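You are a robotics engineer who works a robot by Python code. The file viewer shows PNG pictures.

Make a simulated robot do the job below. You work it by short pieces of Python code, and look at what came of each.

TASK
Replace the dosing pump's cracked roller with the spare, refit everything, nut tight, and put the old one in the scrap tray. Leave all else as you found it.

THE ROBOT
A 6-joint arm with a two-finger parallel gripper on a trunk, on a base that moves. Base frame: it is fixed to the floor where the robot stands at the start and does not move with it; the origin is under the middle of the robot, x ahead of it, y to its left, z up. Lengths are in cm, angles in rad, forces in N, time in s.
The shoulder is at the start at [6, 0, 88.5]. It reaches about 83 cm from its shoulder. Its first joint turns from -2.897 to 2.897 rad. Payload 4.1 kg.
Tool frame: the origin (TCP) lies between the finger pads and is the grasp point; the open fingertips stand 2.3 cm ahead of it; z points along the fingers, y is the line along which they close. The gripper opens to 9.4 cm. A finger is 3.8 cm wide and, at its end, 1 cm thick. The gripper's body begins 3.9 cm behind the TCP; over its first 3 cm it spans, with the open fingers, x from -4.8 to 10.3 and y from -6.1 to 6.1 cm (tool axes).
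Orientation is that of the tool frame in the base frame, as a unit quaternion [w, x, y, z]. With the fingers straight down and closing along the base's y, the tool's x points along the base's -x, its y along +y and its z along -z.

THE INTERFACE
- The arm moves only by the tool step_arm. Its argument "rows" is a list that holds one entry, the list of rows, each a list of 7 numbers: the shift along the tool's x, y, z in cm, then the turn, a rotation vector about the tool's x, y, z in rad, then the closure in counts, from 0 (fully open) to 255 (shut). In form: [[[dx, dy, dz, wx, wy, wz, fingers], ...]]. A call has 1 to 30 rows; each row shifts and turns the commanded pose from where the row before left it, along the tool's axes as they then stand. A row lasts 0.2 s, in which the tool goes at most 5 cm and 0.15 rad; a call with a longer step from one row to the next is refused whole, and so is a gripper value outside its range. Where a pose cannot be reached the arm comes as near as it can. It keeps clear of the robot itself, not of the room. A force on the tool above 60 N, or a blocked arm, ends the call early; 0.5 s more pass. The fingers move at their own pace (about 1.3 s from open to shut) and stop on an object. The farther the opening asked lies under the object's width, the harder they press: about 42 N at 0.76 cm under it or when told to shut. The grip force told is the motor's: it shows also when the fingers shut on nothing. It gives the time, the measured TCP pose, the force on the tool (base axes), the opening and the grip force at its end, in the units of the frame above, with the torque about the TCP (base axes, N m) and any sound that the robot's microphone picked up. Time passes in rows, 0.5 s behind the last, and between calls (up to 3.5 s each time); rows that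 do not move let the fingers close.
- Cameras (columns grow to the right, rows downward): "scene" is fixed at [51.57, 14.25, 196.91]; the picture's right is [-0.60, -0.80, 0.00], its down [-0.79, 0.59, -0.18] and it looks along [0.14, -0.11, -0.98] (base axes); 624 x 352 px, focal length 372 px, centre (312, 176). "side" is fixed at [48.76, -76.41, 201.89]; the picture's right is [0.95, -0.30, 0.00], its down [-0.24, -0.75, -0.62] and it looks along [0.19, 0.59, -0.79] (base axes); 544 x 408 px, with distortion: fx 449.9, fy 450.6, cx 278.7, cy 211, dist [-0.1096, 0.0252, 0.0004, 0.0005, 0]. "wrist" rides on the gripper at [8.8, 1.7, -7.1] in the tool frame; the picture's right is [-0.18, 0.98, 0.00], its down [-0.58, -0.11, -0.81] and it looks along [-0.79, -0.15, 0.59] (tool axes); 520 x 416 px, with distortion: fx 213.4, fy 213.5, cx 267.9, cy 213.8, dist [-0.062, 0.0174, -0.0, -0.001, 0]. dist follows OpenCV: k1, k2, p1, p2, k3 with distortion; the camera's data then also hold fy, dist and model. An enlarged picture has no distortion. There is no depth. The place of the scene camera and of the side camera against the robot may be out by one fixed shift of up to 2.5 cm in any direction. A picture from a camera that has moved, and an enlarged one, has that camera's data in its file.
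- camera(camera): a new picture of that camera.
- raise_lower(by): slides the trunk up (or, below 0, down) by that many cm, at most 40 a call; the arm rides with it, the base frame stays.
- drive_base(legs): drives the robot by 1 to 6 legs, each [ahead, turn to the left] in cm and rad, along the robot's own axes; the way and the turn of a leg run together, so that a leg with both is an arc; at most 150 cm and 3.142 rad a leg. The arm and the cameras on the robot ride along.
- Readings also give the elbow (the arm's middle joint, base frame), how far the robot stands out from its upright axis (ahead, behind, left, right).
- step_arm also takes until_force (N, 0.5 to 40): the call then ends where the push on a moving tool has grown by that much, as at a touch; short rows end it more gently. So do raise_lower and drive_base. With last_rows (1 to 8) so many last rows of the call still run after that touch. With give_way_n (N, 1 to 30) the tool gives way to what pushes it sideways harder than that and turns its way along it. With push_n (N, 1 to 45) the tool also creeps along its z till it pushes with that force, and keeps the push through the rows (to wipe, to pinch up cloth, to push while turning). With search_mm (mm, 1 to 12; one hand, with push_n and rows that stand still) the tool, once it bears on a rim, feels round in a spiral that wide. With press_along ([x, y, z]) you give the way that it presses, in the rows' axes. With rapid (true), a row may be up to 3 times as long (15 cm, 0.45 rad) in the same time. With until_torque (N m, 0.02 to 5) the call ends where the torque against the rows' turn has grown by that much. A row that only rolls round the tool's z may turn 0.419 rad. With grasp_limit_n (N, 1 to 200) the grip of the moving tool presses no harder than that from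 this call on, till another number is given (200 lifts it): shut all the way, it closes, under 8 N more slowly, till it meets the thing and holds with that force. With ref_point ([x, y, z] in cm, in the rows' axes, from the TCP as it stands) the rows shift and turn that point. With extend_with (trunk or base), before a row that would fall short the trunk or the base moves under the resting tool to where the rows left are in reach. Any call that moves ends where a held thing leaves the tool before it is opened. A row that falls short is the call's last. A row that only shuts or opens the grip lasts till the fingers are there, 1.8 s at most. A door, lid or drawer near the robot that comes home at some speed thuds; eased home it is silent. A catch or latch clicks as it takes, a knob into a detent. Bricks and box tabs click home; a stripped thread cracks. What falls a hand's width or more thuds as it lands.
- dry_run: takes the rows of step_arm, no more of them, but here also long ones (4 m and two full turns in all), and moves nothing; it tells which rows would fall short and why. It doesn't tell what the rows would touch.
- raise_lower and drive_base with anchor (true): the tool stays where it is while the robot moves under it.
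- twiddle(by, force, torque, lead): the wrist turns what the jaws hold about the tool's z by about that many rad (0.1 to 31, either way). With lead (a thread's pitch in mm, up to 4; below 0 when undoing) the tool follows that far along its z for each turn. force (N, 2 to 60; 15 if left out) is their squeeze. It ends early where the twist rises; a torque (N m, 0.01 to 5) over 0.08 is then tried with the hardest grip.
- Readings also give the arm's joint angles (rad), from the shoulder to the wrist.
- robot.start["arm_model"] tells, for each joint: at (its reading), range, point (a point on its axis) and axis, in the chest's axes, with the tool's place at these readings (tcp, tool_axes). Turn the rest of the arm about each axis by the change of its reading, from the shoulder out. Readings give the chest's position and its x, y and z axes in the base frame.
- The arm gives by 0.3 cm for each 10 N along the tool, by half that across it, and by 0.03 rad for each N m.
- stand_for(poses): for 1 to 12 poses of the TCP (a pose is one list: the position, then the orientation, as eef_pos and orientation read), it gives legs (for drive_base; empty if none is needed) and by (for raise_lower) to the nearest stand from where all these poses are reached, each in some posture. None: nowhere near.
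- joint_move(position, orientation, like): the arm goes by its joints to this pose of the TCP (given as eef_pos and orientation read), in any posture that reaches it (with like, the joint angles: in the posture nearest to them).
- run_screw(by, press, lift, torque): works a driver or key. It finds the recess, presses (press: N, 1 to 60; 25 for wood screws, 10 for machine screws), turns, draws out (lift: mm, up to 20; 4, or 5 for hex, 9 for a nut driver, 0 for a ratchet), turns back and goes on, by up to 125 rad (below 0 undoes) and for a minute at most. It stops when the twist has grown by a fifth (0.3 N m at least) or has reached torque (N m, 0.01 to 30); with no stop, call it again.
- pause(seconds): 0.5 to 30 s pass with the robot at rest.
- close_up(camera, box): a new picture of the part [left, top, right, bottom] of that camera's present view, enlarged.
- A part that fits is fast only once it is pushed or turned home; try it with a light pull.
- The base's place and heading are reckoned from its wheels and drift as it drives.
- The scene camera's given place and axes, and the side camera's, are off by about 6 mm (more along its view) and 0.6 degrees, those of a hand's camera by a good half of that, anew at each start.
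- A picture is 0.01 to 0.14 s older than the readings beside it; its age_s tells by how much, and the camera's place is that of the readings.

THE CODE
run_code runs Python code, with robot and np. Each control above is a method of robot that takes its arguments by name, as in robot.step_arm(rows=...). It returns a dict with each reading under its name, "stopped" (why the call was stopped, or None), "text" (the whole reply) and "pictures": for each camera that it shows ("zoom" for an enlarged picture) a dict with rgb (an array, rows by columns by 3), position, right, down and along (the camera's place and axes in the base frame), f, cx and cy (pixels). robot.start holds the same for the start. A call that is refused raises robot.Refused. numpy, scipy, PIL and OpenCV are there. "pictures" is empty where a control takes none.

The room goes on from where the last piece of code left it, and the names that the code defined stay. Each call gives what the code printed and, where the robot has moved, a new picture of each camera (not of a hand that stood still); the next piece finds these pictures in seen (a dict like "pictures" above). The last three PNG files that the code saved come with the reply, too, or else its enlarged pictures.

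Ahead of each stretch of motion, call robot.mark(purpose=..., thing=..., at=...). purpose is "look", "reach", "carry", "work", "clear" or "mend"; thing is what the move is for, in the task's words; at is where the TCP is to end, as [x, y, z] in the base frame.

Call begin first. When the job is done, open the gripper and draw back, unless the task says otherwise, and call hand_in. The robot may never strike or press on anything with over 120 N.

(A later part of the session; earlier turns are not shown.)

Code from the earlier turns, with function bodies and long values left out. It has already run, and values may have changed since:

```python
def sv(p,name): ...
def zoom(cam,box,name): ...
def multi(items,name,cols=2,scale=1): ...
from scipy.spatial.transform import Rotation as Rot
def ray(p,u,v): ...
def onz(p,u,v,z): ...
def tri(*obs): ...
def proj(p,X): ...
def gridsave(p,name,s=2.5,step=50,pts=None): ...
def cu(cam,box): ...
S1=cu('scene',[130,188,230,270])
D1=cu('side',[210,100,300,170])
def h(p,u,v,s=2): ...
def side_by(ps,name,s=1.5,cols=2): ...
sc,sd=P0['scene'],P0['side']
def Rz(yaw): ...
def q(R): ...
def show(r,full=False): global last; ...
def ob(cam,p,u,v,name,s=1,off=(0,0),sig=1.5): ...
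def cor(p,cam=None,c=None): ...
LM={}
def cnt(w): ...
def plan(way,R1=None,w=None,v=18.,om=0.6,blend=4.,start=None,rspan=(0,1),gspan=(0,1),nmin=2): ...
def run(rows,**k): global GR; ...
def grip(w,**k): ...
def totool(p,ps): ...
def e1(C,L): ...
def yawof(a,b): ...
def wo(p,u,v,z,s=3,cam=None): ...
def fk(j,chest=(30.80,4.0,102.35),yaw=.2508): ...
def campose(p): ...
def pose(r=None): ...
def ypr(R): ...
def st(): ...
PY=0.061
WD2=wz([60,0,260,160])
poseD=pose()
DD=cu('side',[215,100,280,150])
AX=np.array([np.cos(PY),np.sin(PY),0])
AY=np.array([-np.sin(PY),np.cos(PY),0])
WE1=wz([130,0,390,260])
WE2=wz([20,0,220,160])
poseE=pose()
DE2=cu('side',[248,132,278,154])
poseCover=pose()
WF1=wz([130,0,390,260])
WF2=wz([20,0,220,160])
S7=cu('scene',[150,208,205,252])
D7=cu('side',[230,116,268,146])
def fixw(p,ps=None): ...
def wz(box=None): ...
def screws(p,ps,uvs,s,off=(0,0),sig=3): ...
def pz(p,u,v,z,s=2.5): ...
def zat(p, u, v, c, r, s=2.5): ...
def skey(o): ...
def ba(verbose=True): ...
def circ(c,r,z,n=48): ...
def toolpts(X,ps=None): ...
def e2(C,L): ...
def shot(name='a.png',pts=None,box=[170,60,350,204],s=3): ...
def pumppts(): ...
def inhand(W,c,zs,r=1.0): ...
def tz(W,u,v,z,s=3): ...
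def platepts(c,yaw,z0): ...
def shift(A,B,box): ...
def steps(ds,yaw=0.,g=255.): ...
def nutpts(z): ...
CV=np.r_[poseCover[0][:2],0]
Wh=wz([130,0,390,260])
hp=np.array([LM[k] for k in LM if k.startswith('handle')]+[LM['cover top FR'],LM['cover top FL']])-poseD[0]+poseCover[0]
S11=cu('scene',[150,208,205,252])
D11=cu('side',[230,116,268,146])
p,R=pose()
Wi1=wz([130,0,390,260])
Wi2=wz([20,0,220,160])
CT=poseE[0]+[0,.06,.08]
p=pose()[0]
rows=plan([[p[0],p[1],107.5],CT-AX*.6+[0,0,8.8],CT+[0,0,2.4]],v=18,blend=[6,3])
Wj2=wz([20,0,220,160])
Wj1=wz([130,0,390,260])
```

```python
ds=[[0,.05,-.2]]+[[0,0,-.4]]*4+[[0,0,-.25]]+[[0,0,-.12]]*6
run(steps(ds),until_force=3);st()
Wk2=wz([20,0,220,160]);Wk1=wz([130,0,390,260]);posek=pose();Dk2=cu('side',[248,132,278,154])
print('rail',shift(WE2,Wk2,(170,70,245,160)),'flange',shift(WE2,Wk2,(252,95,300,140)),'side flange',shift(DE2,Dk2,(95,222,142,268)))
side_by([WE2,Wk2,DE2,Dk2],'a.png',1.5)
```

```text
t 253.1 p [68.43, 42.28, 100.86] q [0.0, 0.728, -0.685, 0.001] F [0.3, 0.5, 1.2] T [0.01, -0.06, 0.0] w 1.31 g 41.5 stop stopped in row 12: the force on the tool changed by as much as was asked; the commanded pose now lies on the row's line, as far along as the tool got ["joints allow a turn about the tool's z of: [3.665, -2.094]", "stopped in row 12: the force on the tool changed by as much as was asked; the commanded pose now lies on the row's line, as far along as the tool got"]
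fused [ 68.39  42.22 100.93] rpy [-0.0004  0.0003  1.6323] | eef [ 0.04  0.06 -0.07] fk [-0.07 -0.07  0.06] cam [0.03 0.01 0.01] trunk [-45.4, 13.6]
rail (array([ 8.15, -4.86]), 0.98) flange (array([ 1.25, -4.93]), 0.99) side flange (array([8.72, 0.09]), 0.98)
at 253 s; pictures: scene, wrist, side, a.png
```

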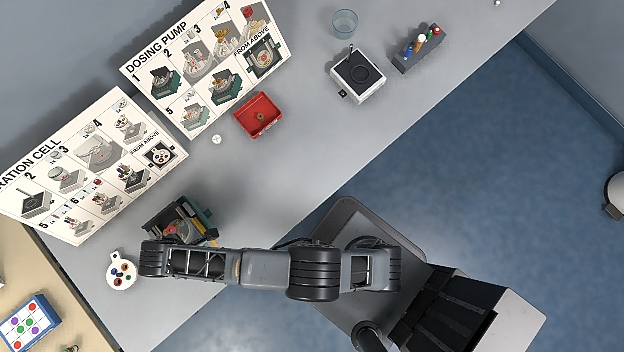

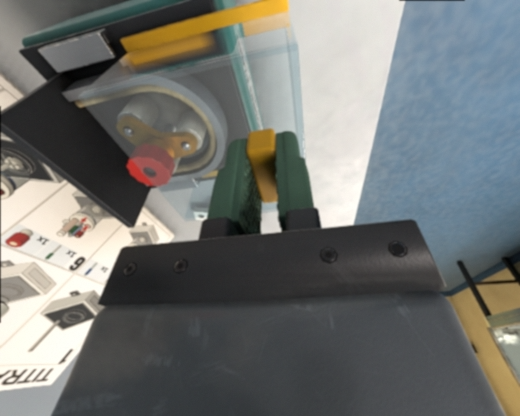

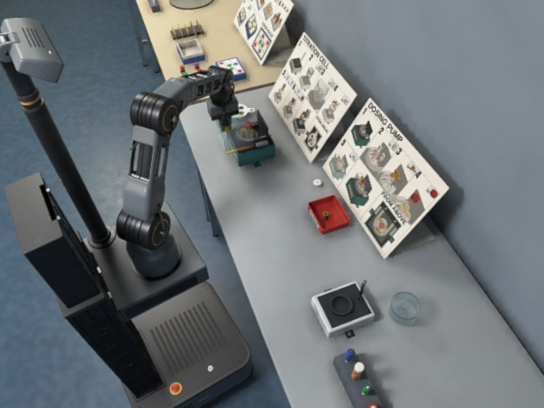

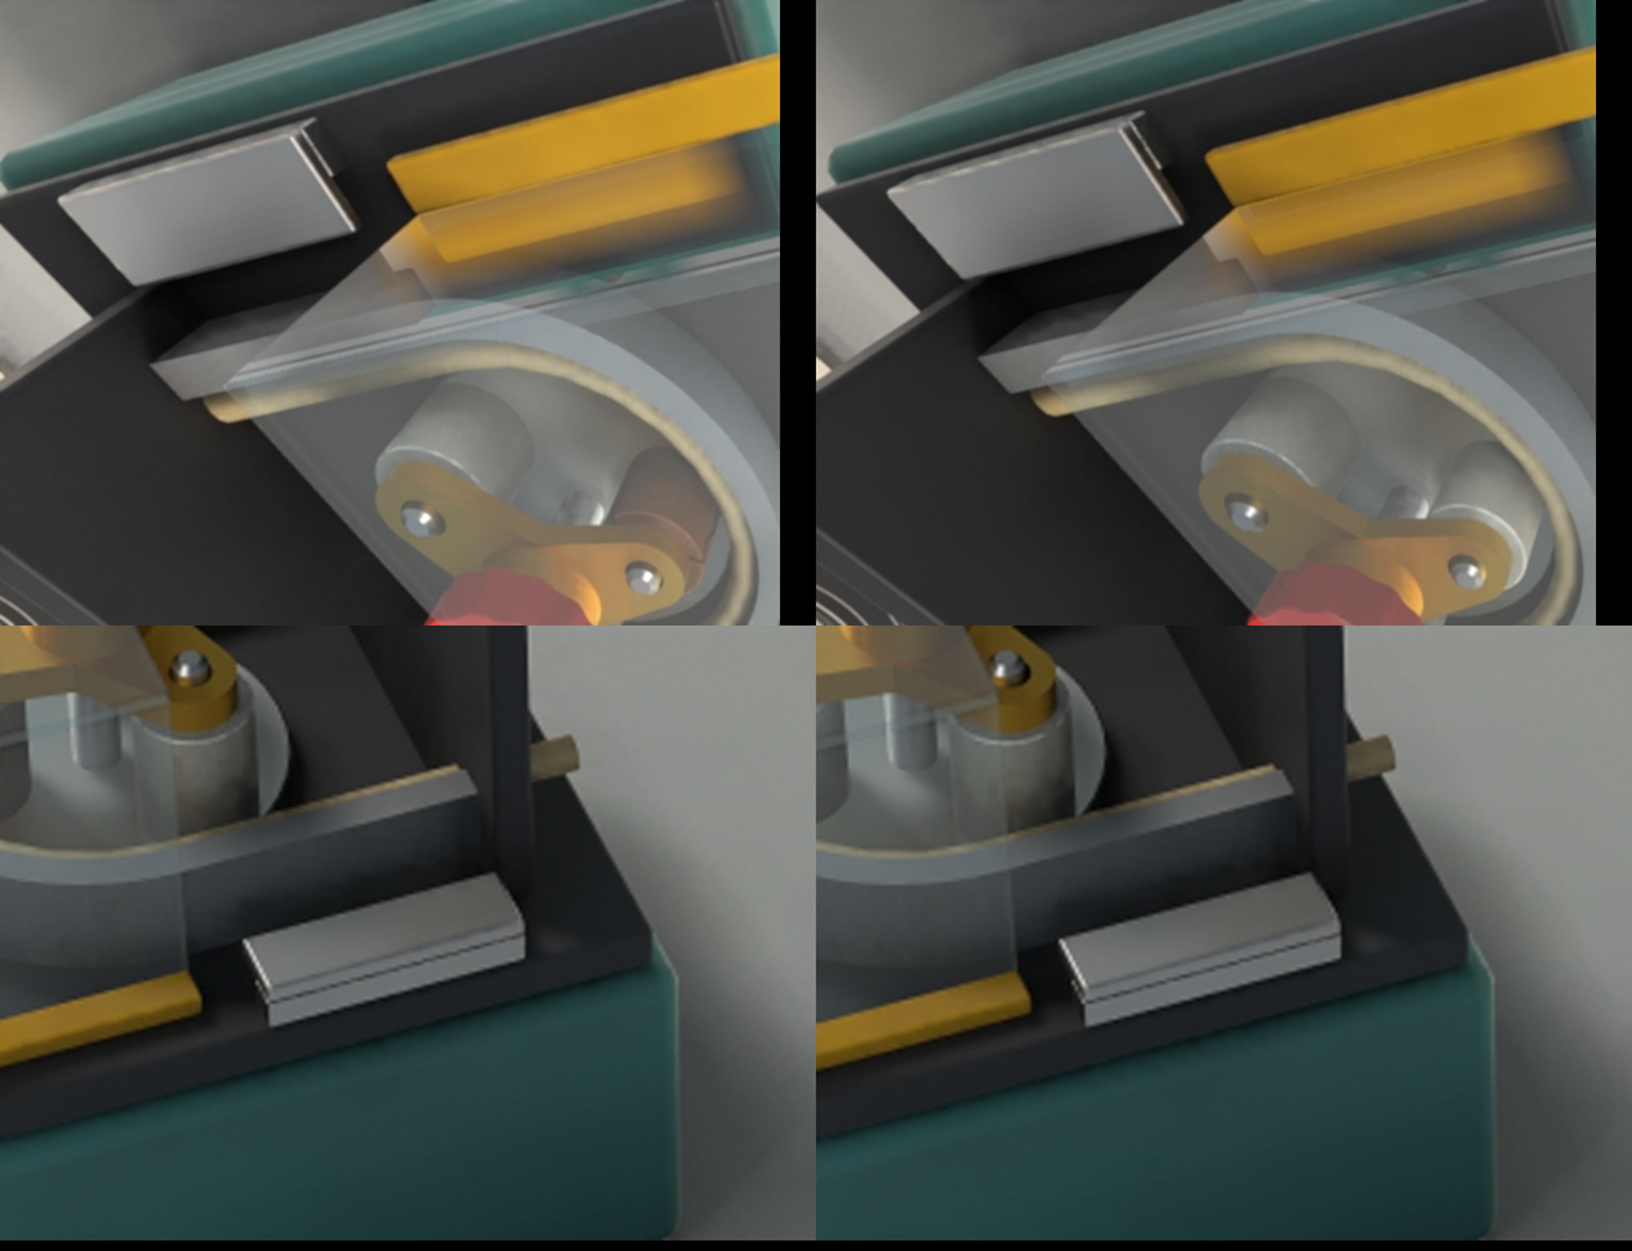

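```python
robot.mark(purpose='work',thing="dosing pump's cover",at=(poseD[0]+[0,.05,.1]).round(2).tolist())
ds=[AX*.15+AY*.04,AX*.25,AX*.3,AX*.3]+[AX*.45]*7+[AX*.3]+[AX*.15]*6
run(steps(ds),until_force=12);st()
Wl1=wz([130,0,390,260]);Wl2=wz([60,0,260,160]);posel=pose();Dl=cu('side',[215,100,280,150])
print('side flange front',shift(DD,Dl,(200,380,240,405)),'handle',shift(DD,Dl,(195,190,240,235)))
side_by([WD2,Wl2,DD,Dl],'a.png',1.5)
```

```text
t 256.9 p [73.3, 42.56, 101.05] q [0.0, 0.729, -0.685, 0.001] F [-6.4, 0.1, 0.2] T [-0.04, 0.0, -0.01] w 1.31 g 42.3 stop None ["joints allow a turn about the tool's z of: [3.84, -2.094]"]
fused [ 73.38  42.56 100.93] rpy [-0.0004 -0.0005  1.6332] | eef [-0.08  0.    0.12] fk [ 0.06 -0.   -0.03] cam [ 0.02  0.   -0.09] trunk [-45.4, 13.6]
side flange front (array([ 2.02, -0.06]), 1.0) handle (array([ 1.67, -1.14]), 0.89)
at 257 s; pictures: scene, wrist, side, a.png
```

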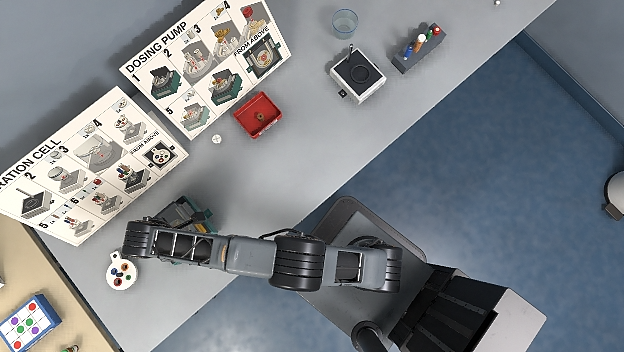

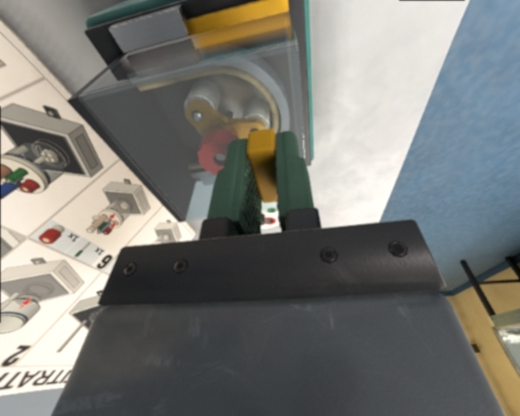

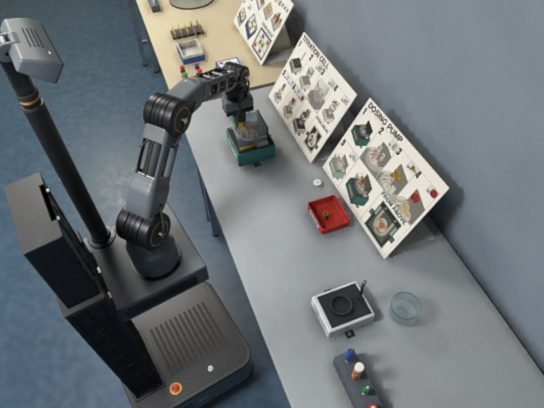

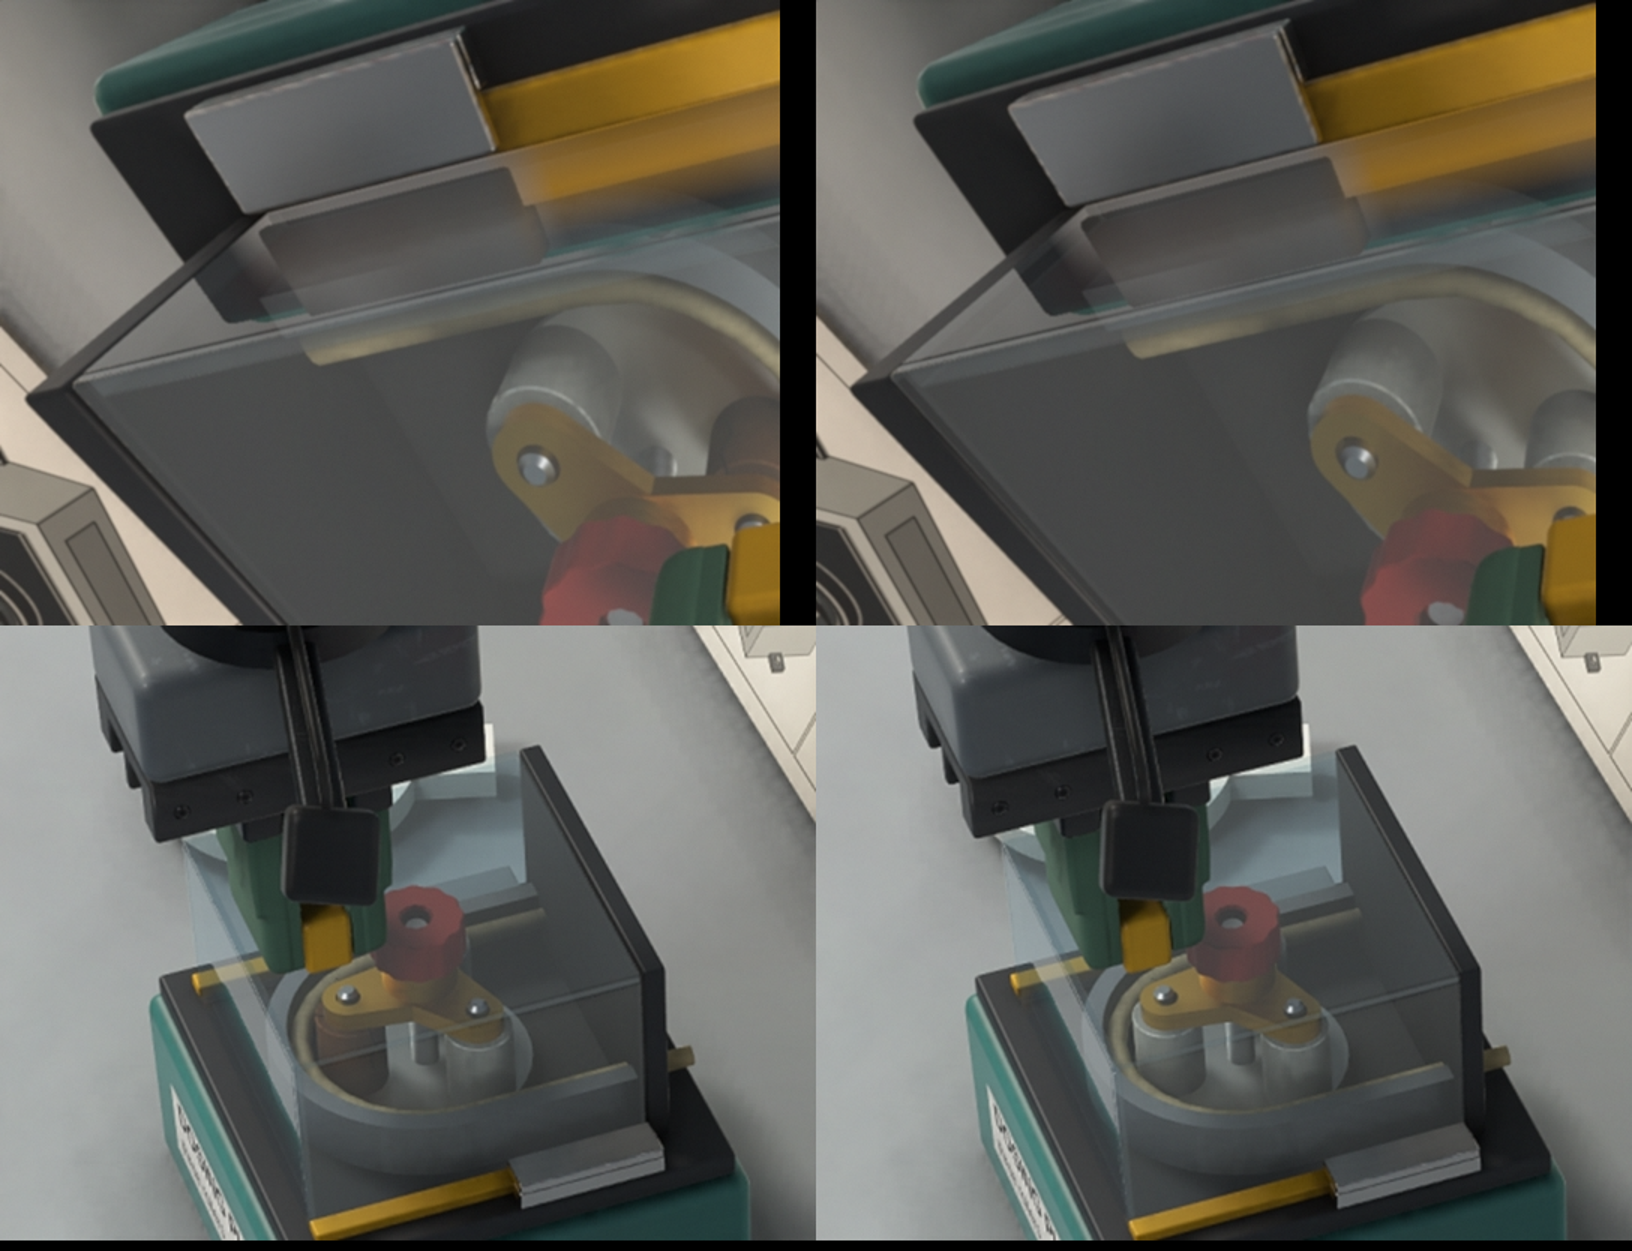

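```python
robot.mark(purpose='clear',thing="dosing pump's cover",at=[66,24,114])
run(steps([-AX*.05],g=cnt(3.5))+[[0,0,0,0,0,0,cnt(3.5)]]*2)
p=pose()[0]
rows=plan([p+[0,0,8],[66,24,114]],w=9.4,v=16,blend=4,gspan=(.12,1))
d=robot.dry_run(rows=[rows])['text'];print(d)
if last['gripper_width']>2.2 and d.startswith('every'): run(rows);st()
S12=cu('scene',[130,188,230,270]);D12=cu('side',[210,100,300,170])
side_by([S1,S12,D1,D12],'a.png',1.4)
print('cover handle shift',shift(S1,S12,(255,188,335,255)))
now=robot.camera(camera='scene')['pictures']['scene'];nowd=robot.camera(camera='side')['pictures']['side']
side_by([sc,now,sd,nowd],'b.png',1.4)
side_by([cu('scene',[200,80,300,150]),cu('scene',[320,0,450,110])],'c.png',1.4)
```

```text
t 258.5 p [73.64, 42.68, 100.93] q [0.0, 0.729, -0.685, 0.001] F [-0.1, -0.4, 0.0] T [0.02, 0.0, -0.02] w 3.53 g 0.1 stop None ['mean force: [0.04, -0.08, 0.03]', "joints allow a turn about the tool's z of: [3.84, -2.094]"]
every row is in reach
t 261.3 p [65.81, 23.94, 113.97] q [-0.001, 0.729, -0.685, 0.001] F [-0.3, 0.6, 0.4] T [0.02, -0.02, -0.02] w 9.39 g 0.0 stop None ["joints allow a turn about the tool's z of: [4.014, -1.92]"]
fused [ 65.86  23.87 113.93] rpy [-0.0019  0.0014  1.6346] | eef [-0.05  0.07  0.04] fk [-0.04 -0.01  0.01] cam [ 0.09 -0.06 -0.05] trunk [-45.4, 13.6]
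cover handle shift (array([-0.4 , -0.26]), 0.9)
at 261 s; pictures: scene, wrist, side, a.png, b.png, c.png
```

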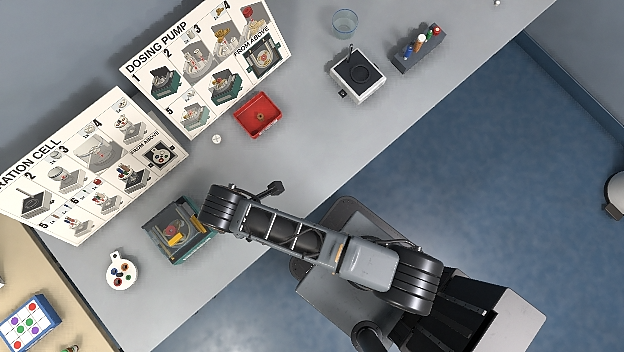

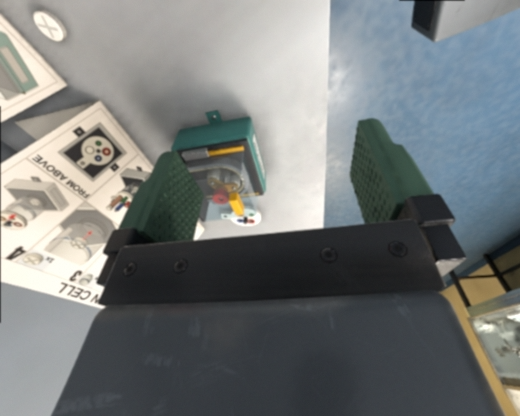

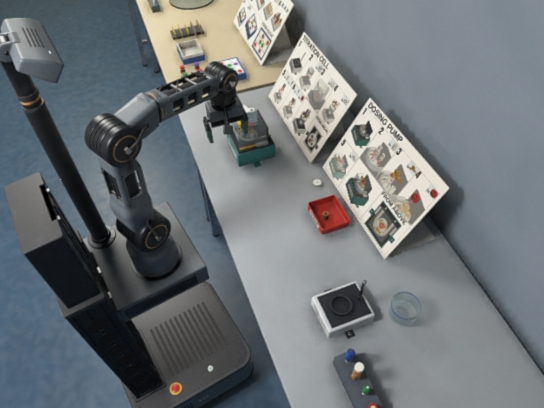

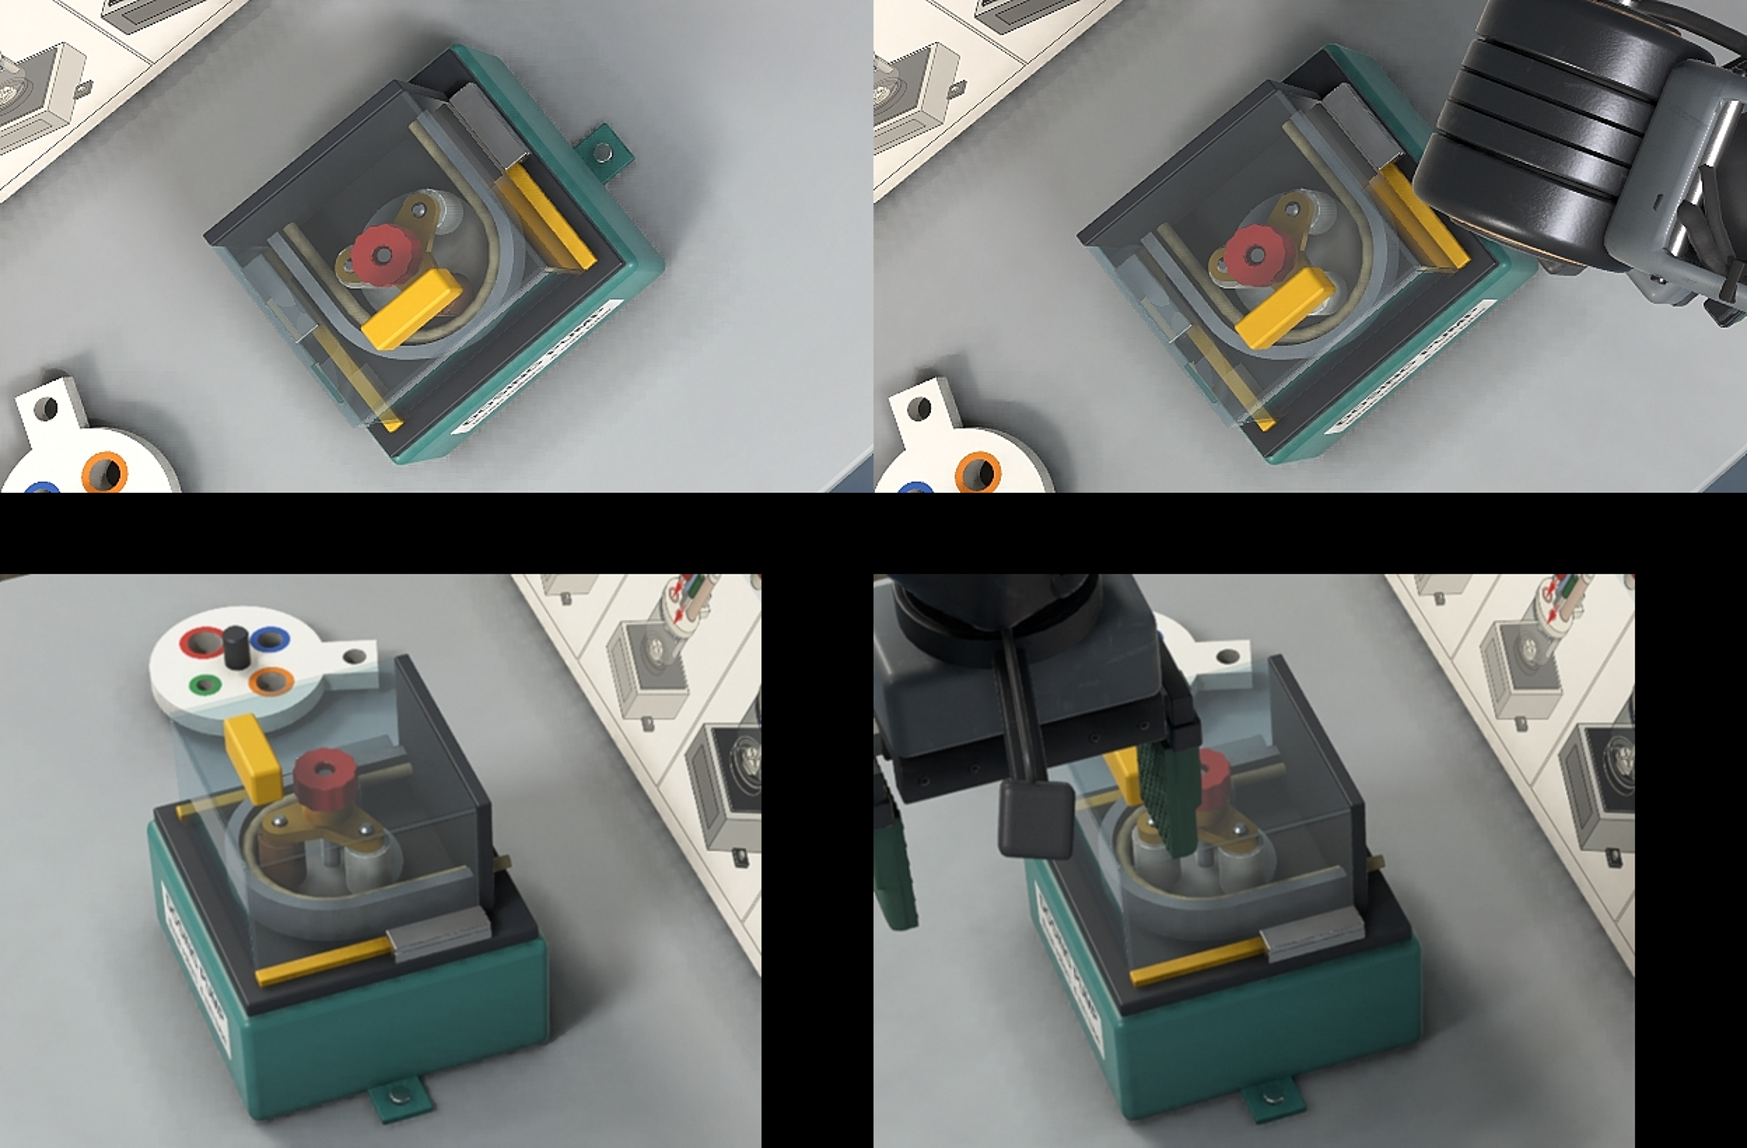

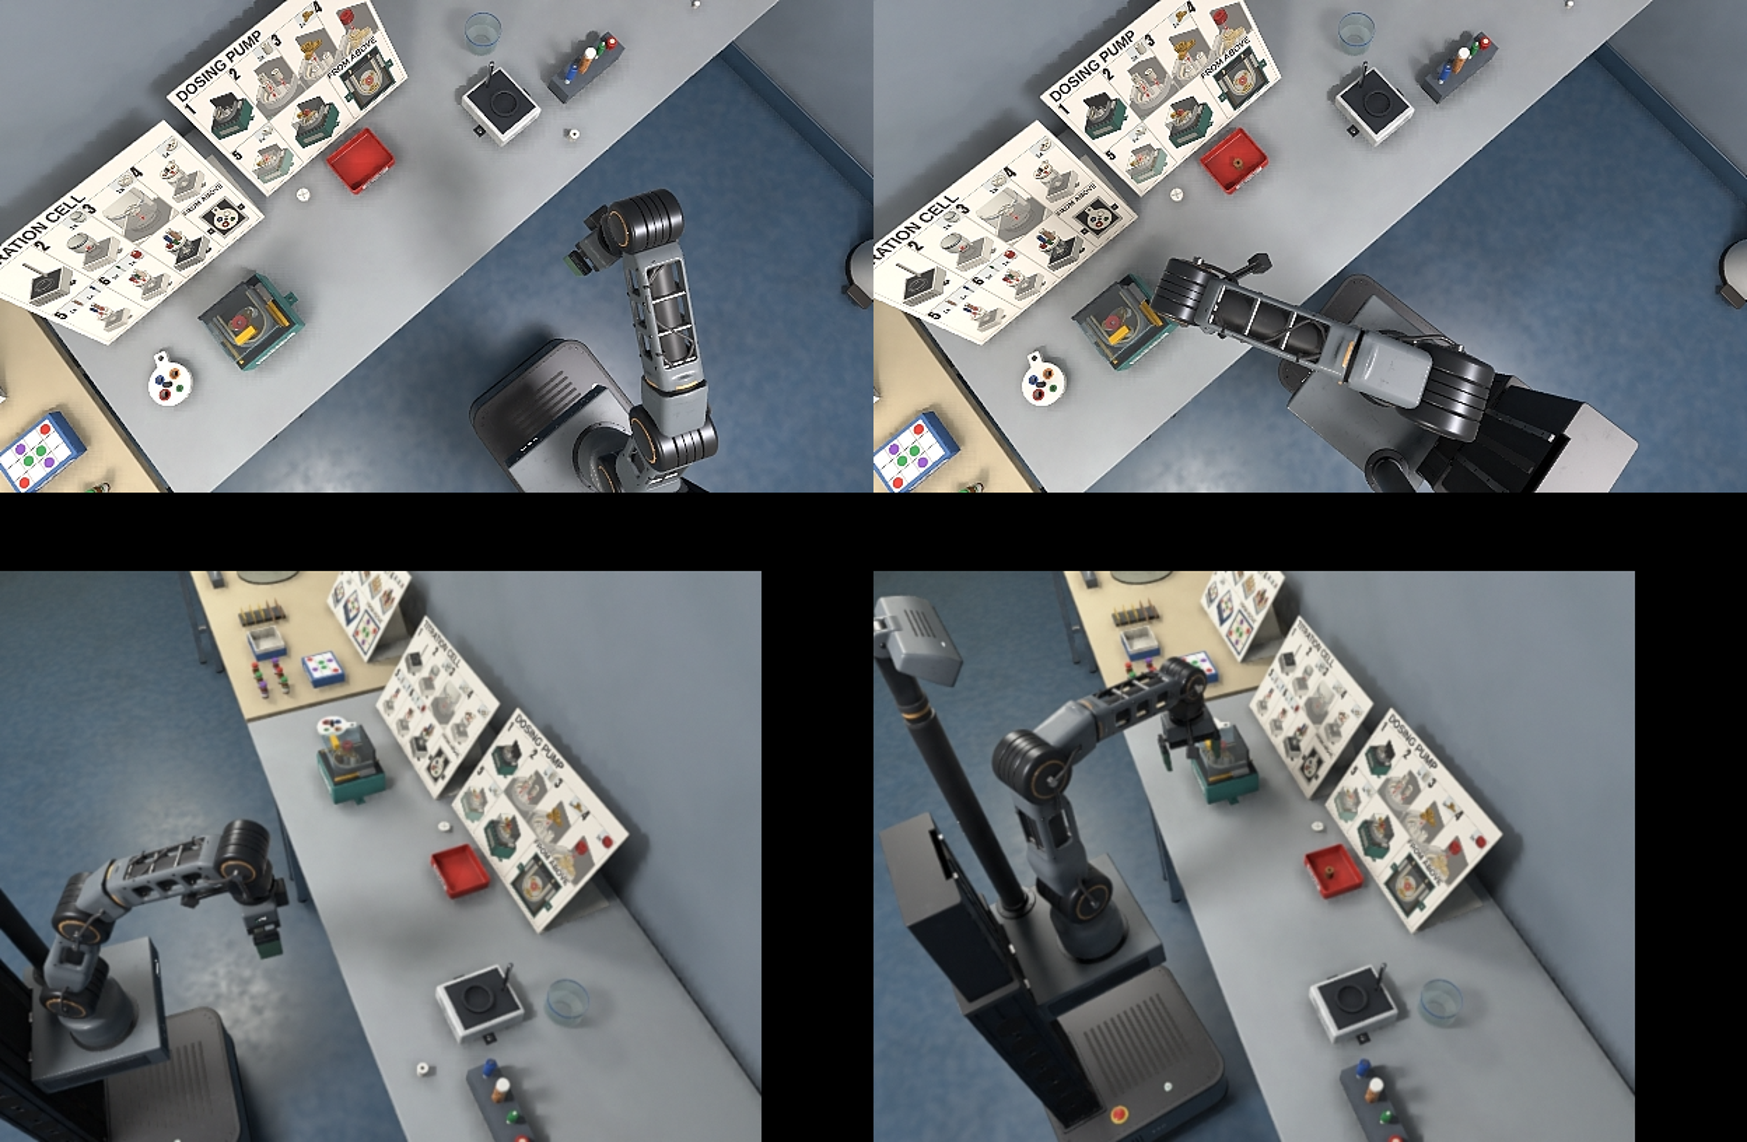

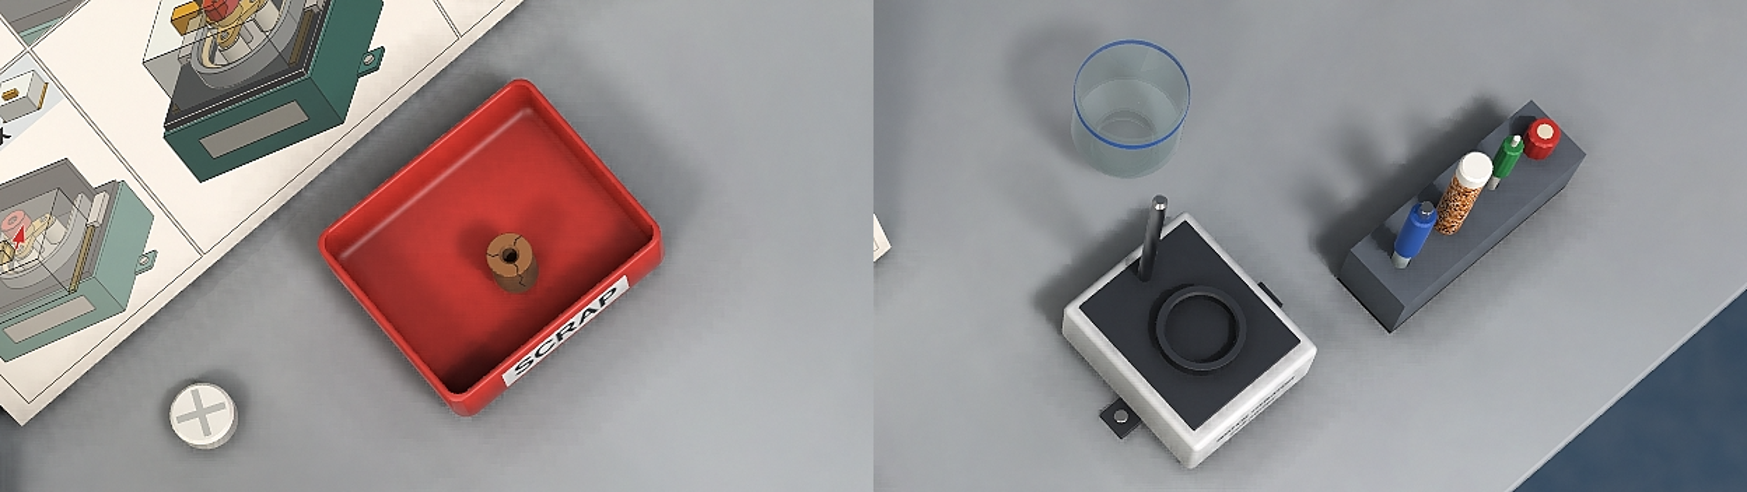

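Request:
hand_in()

```text
Handed in.
```

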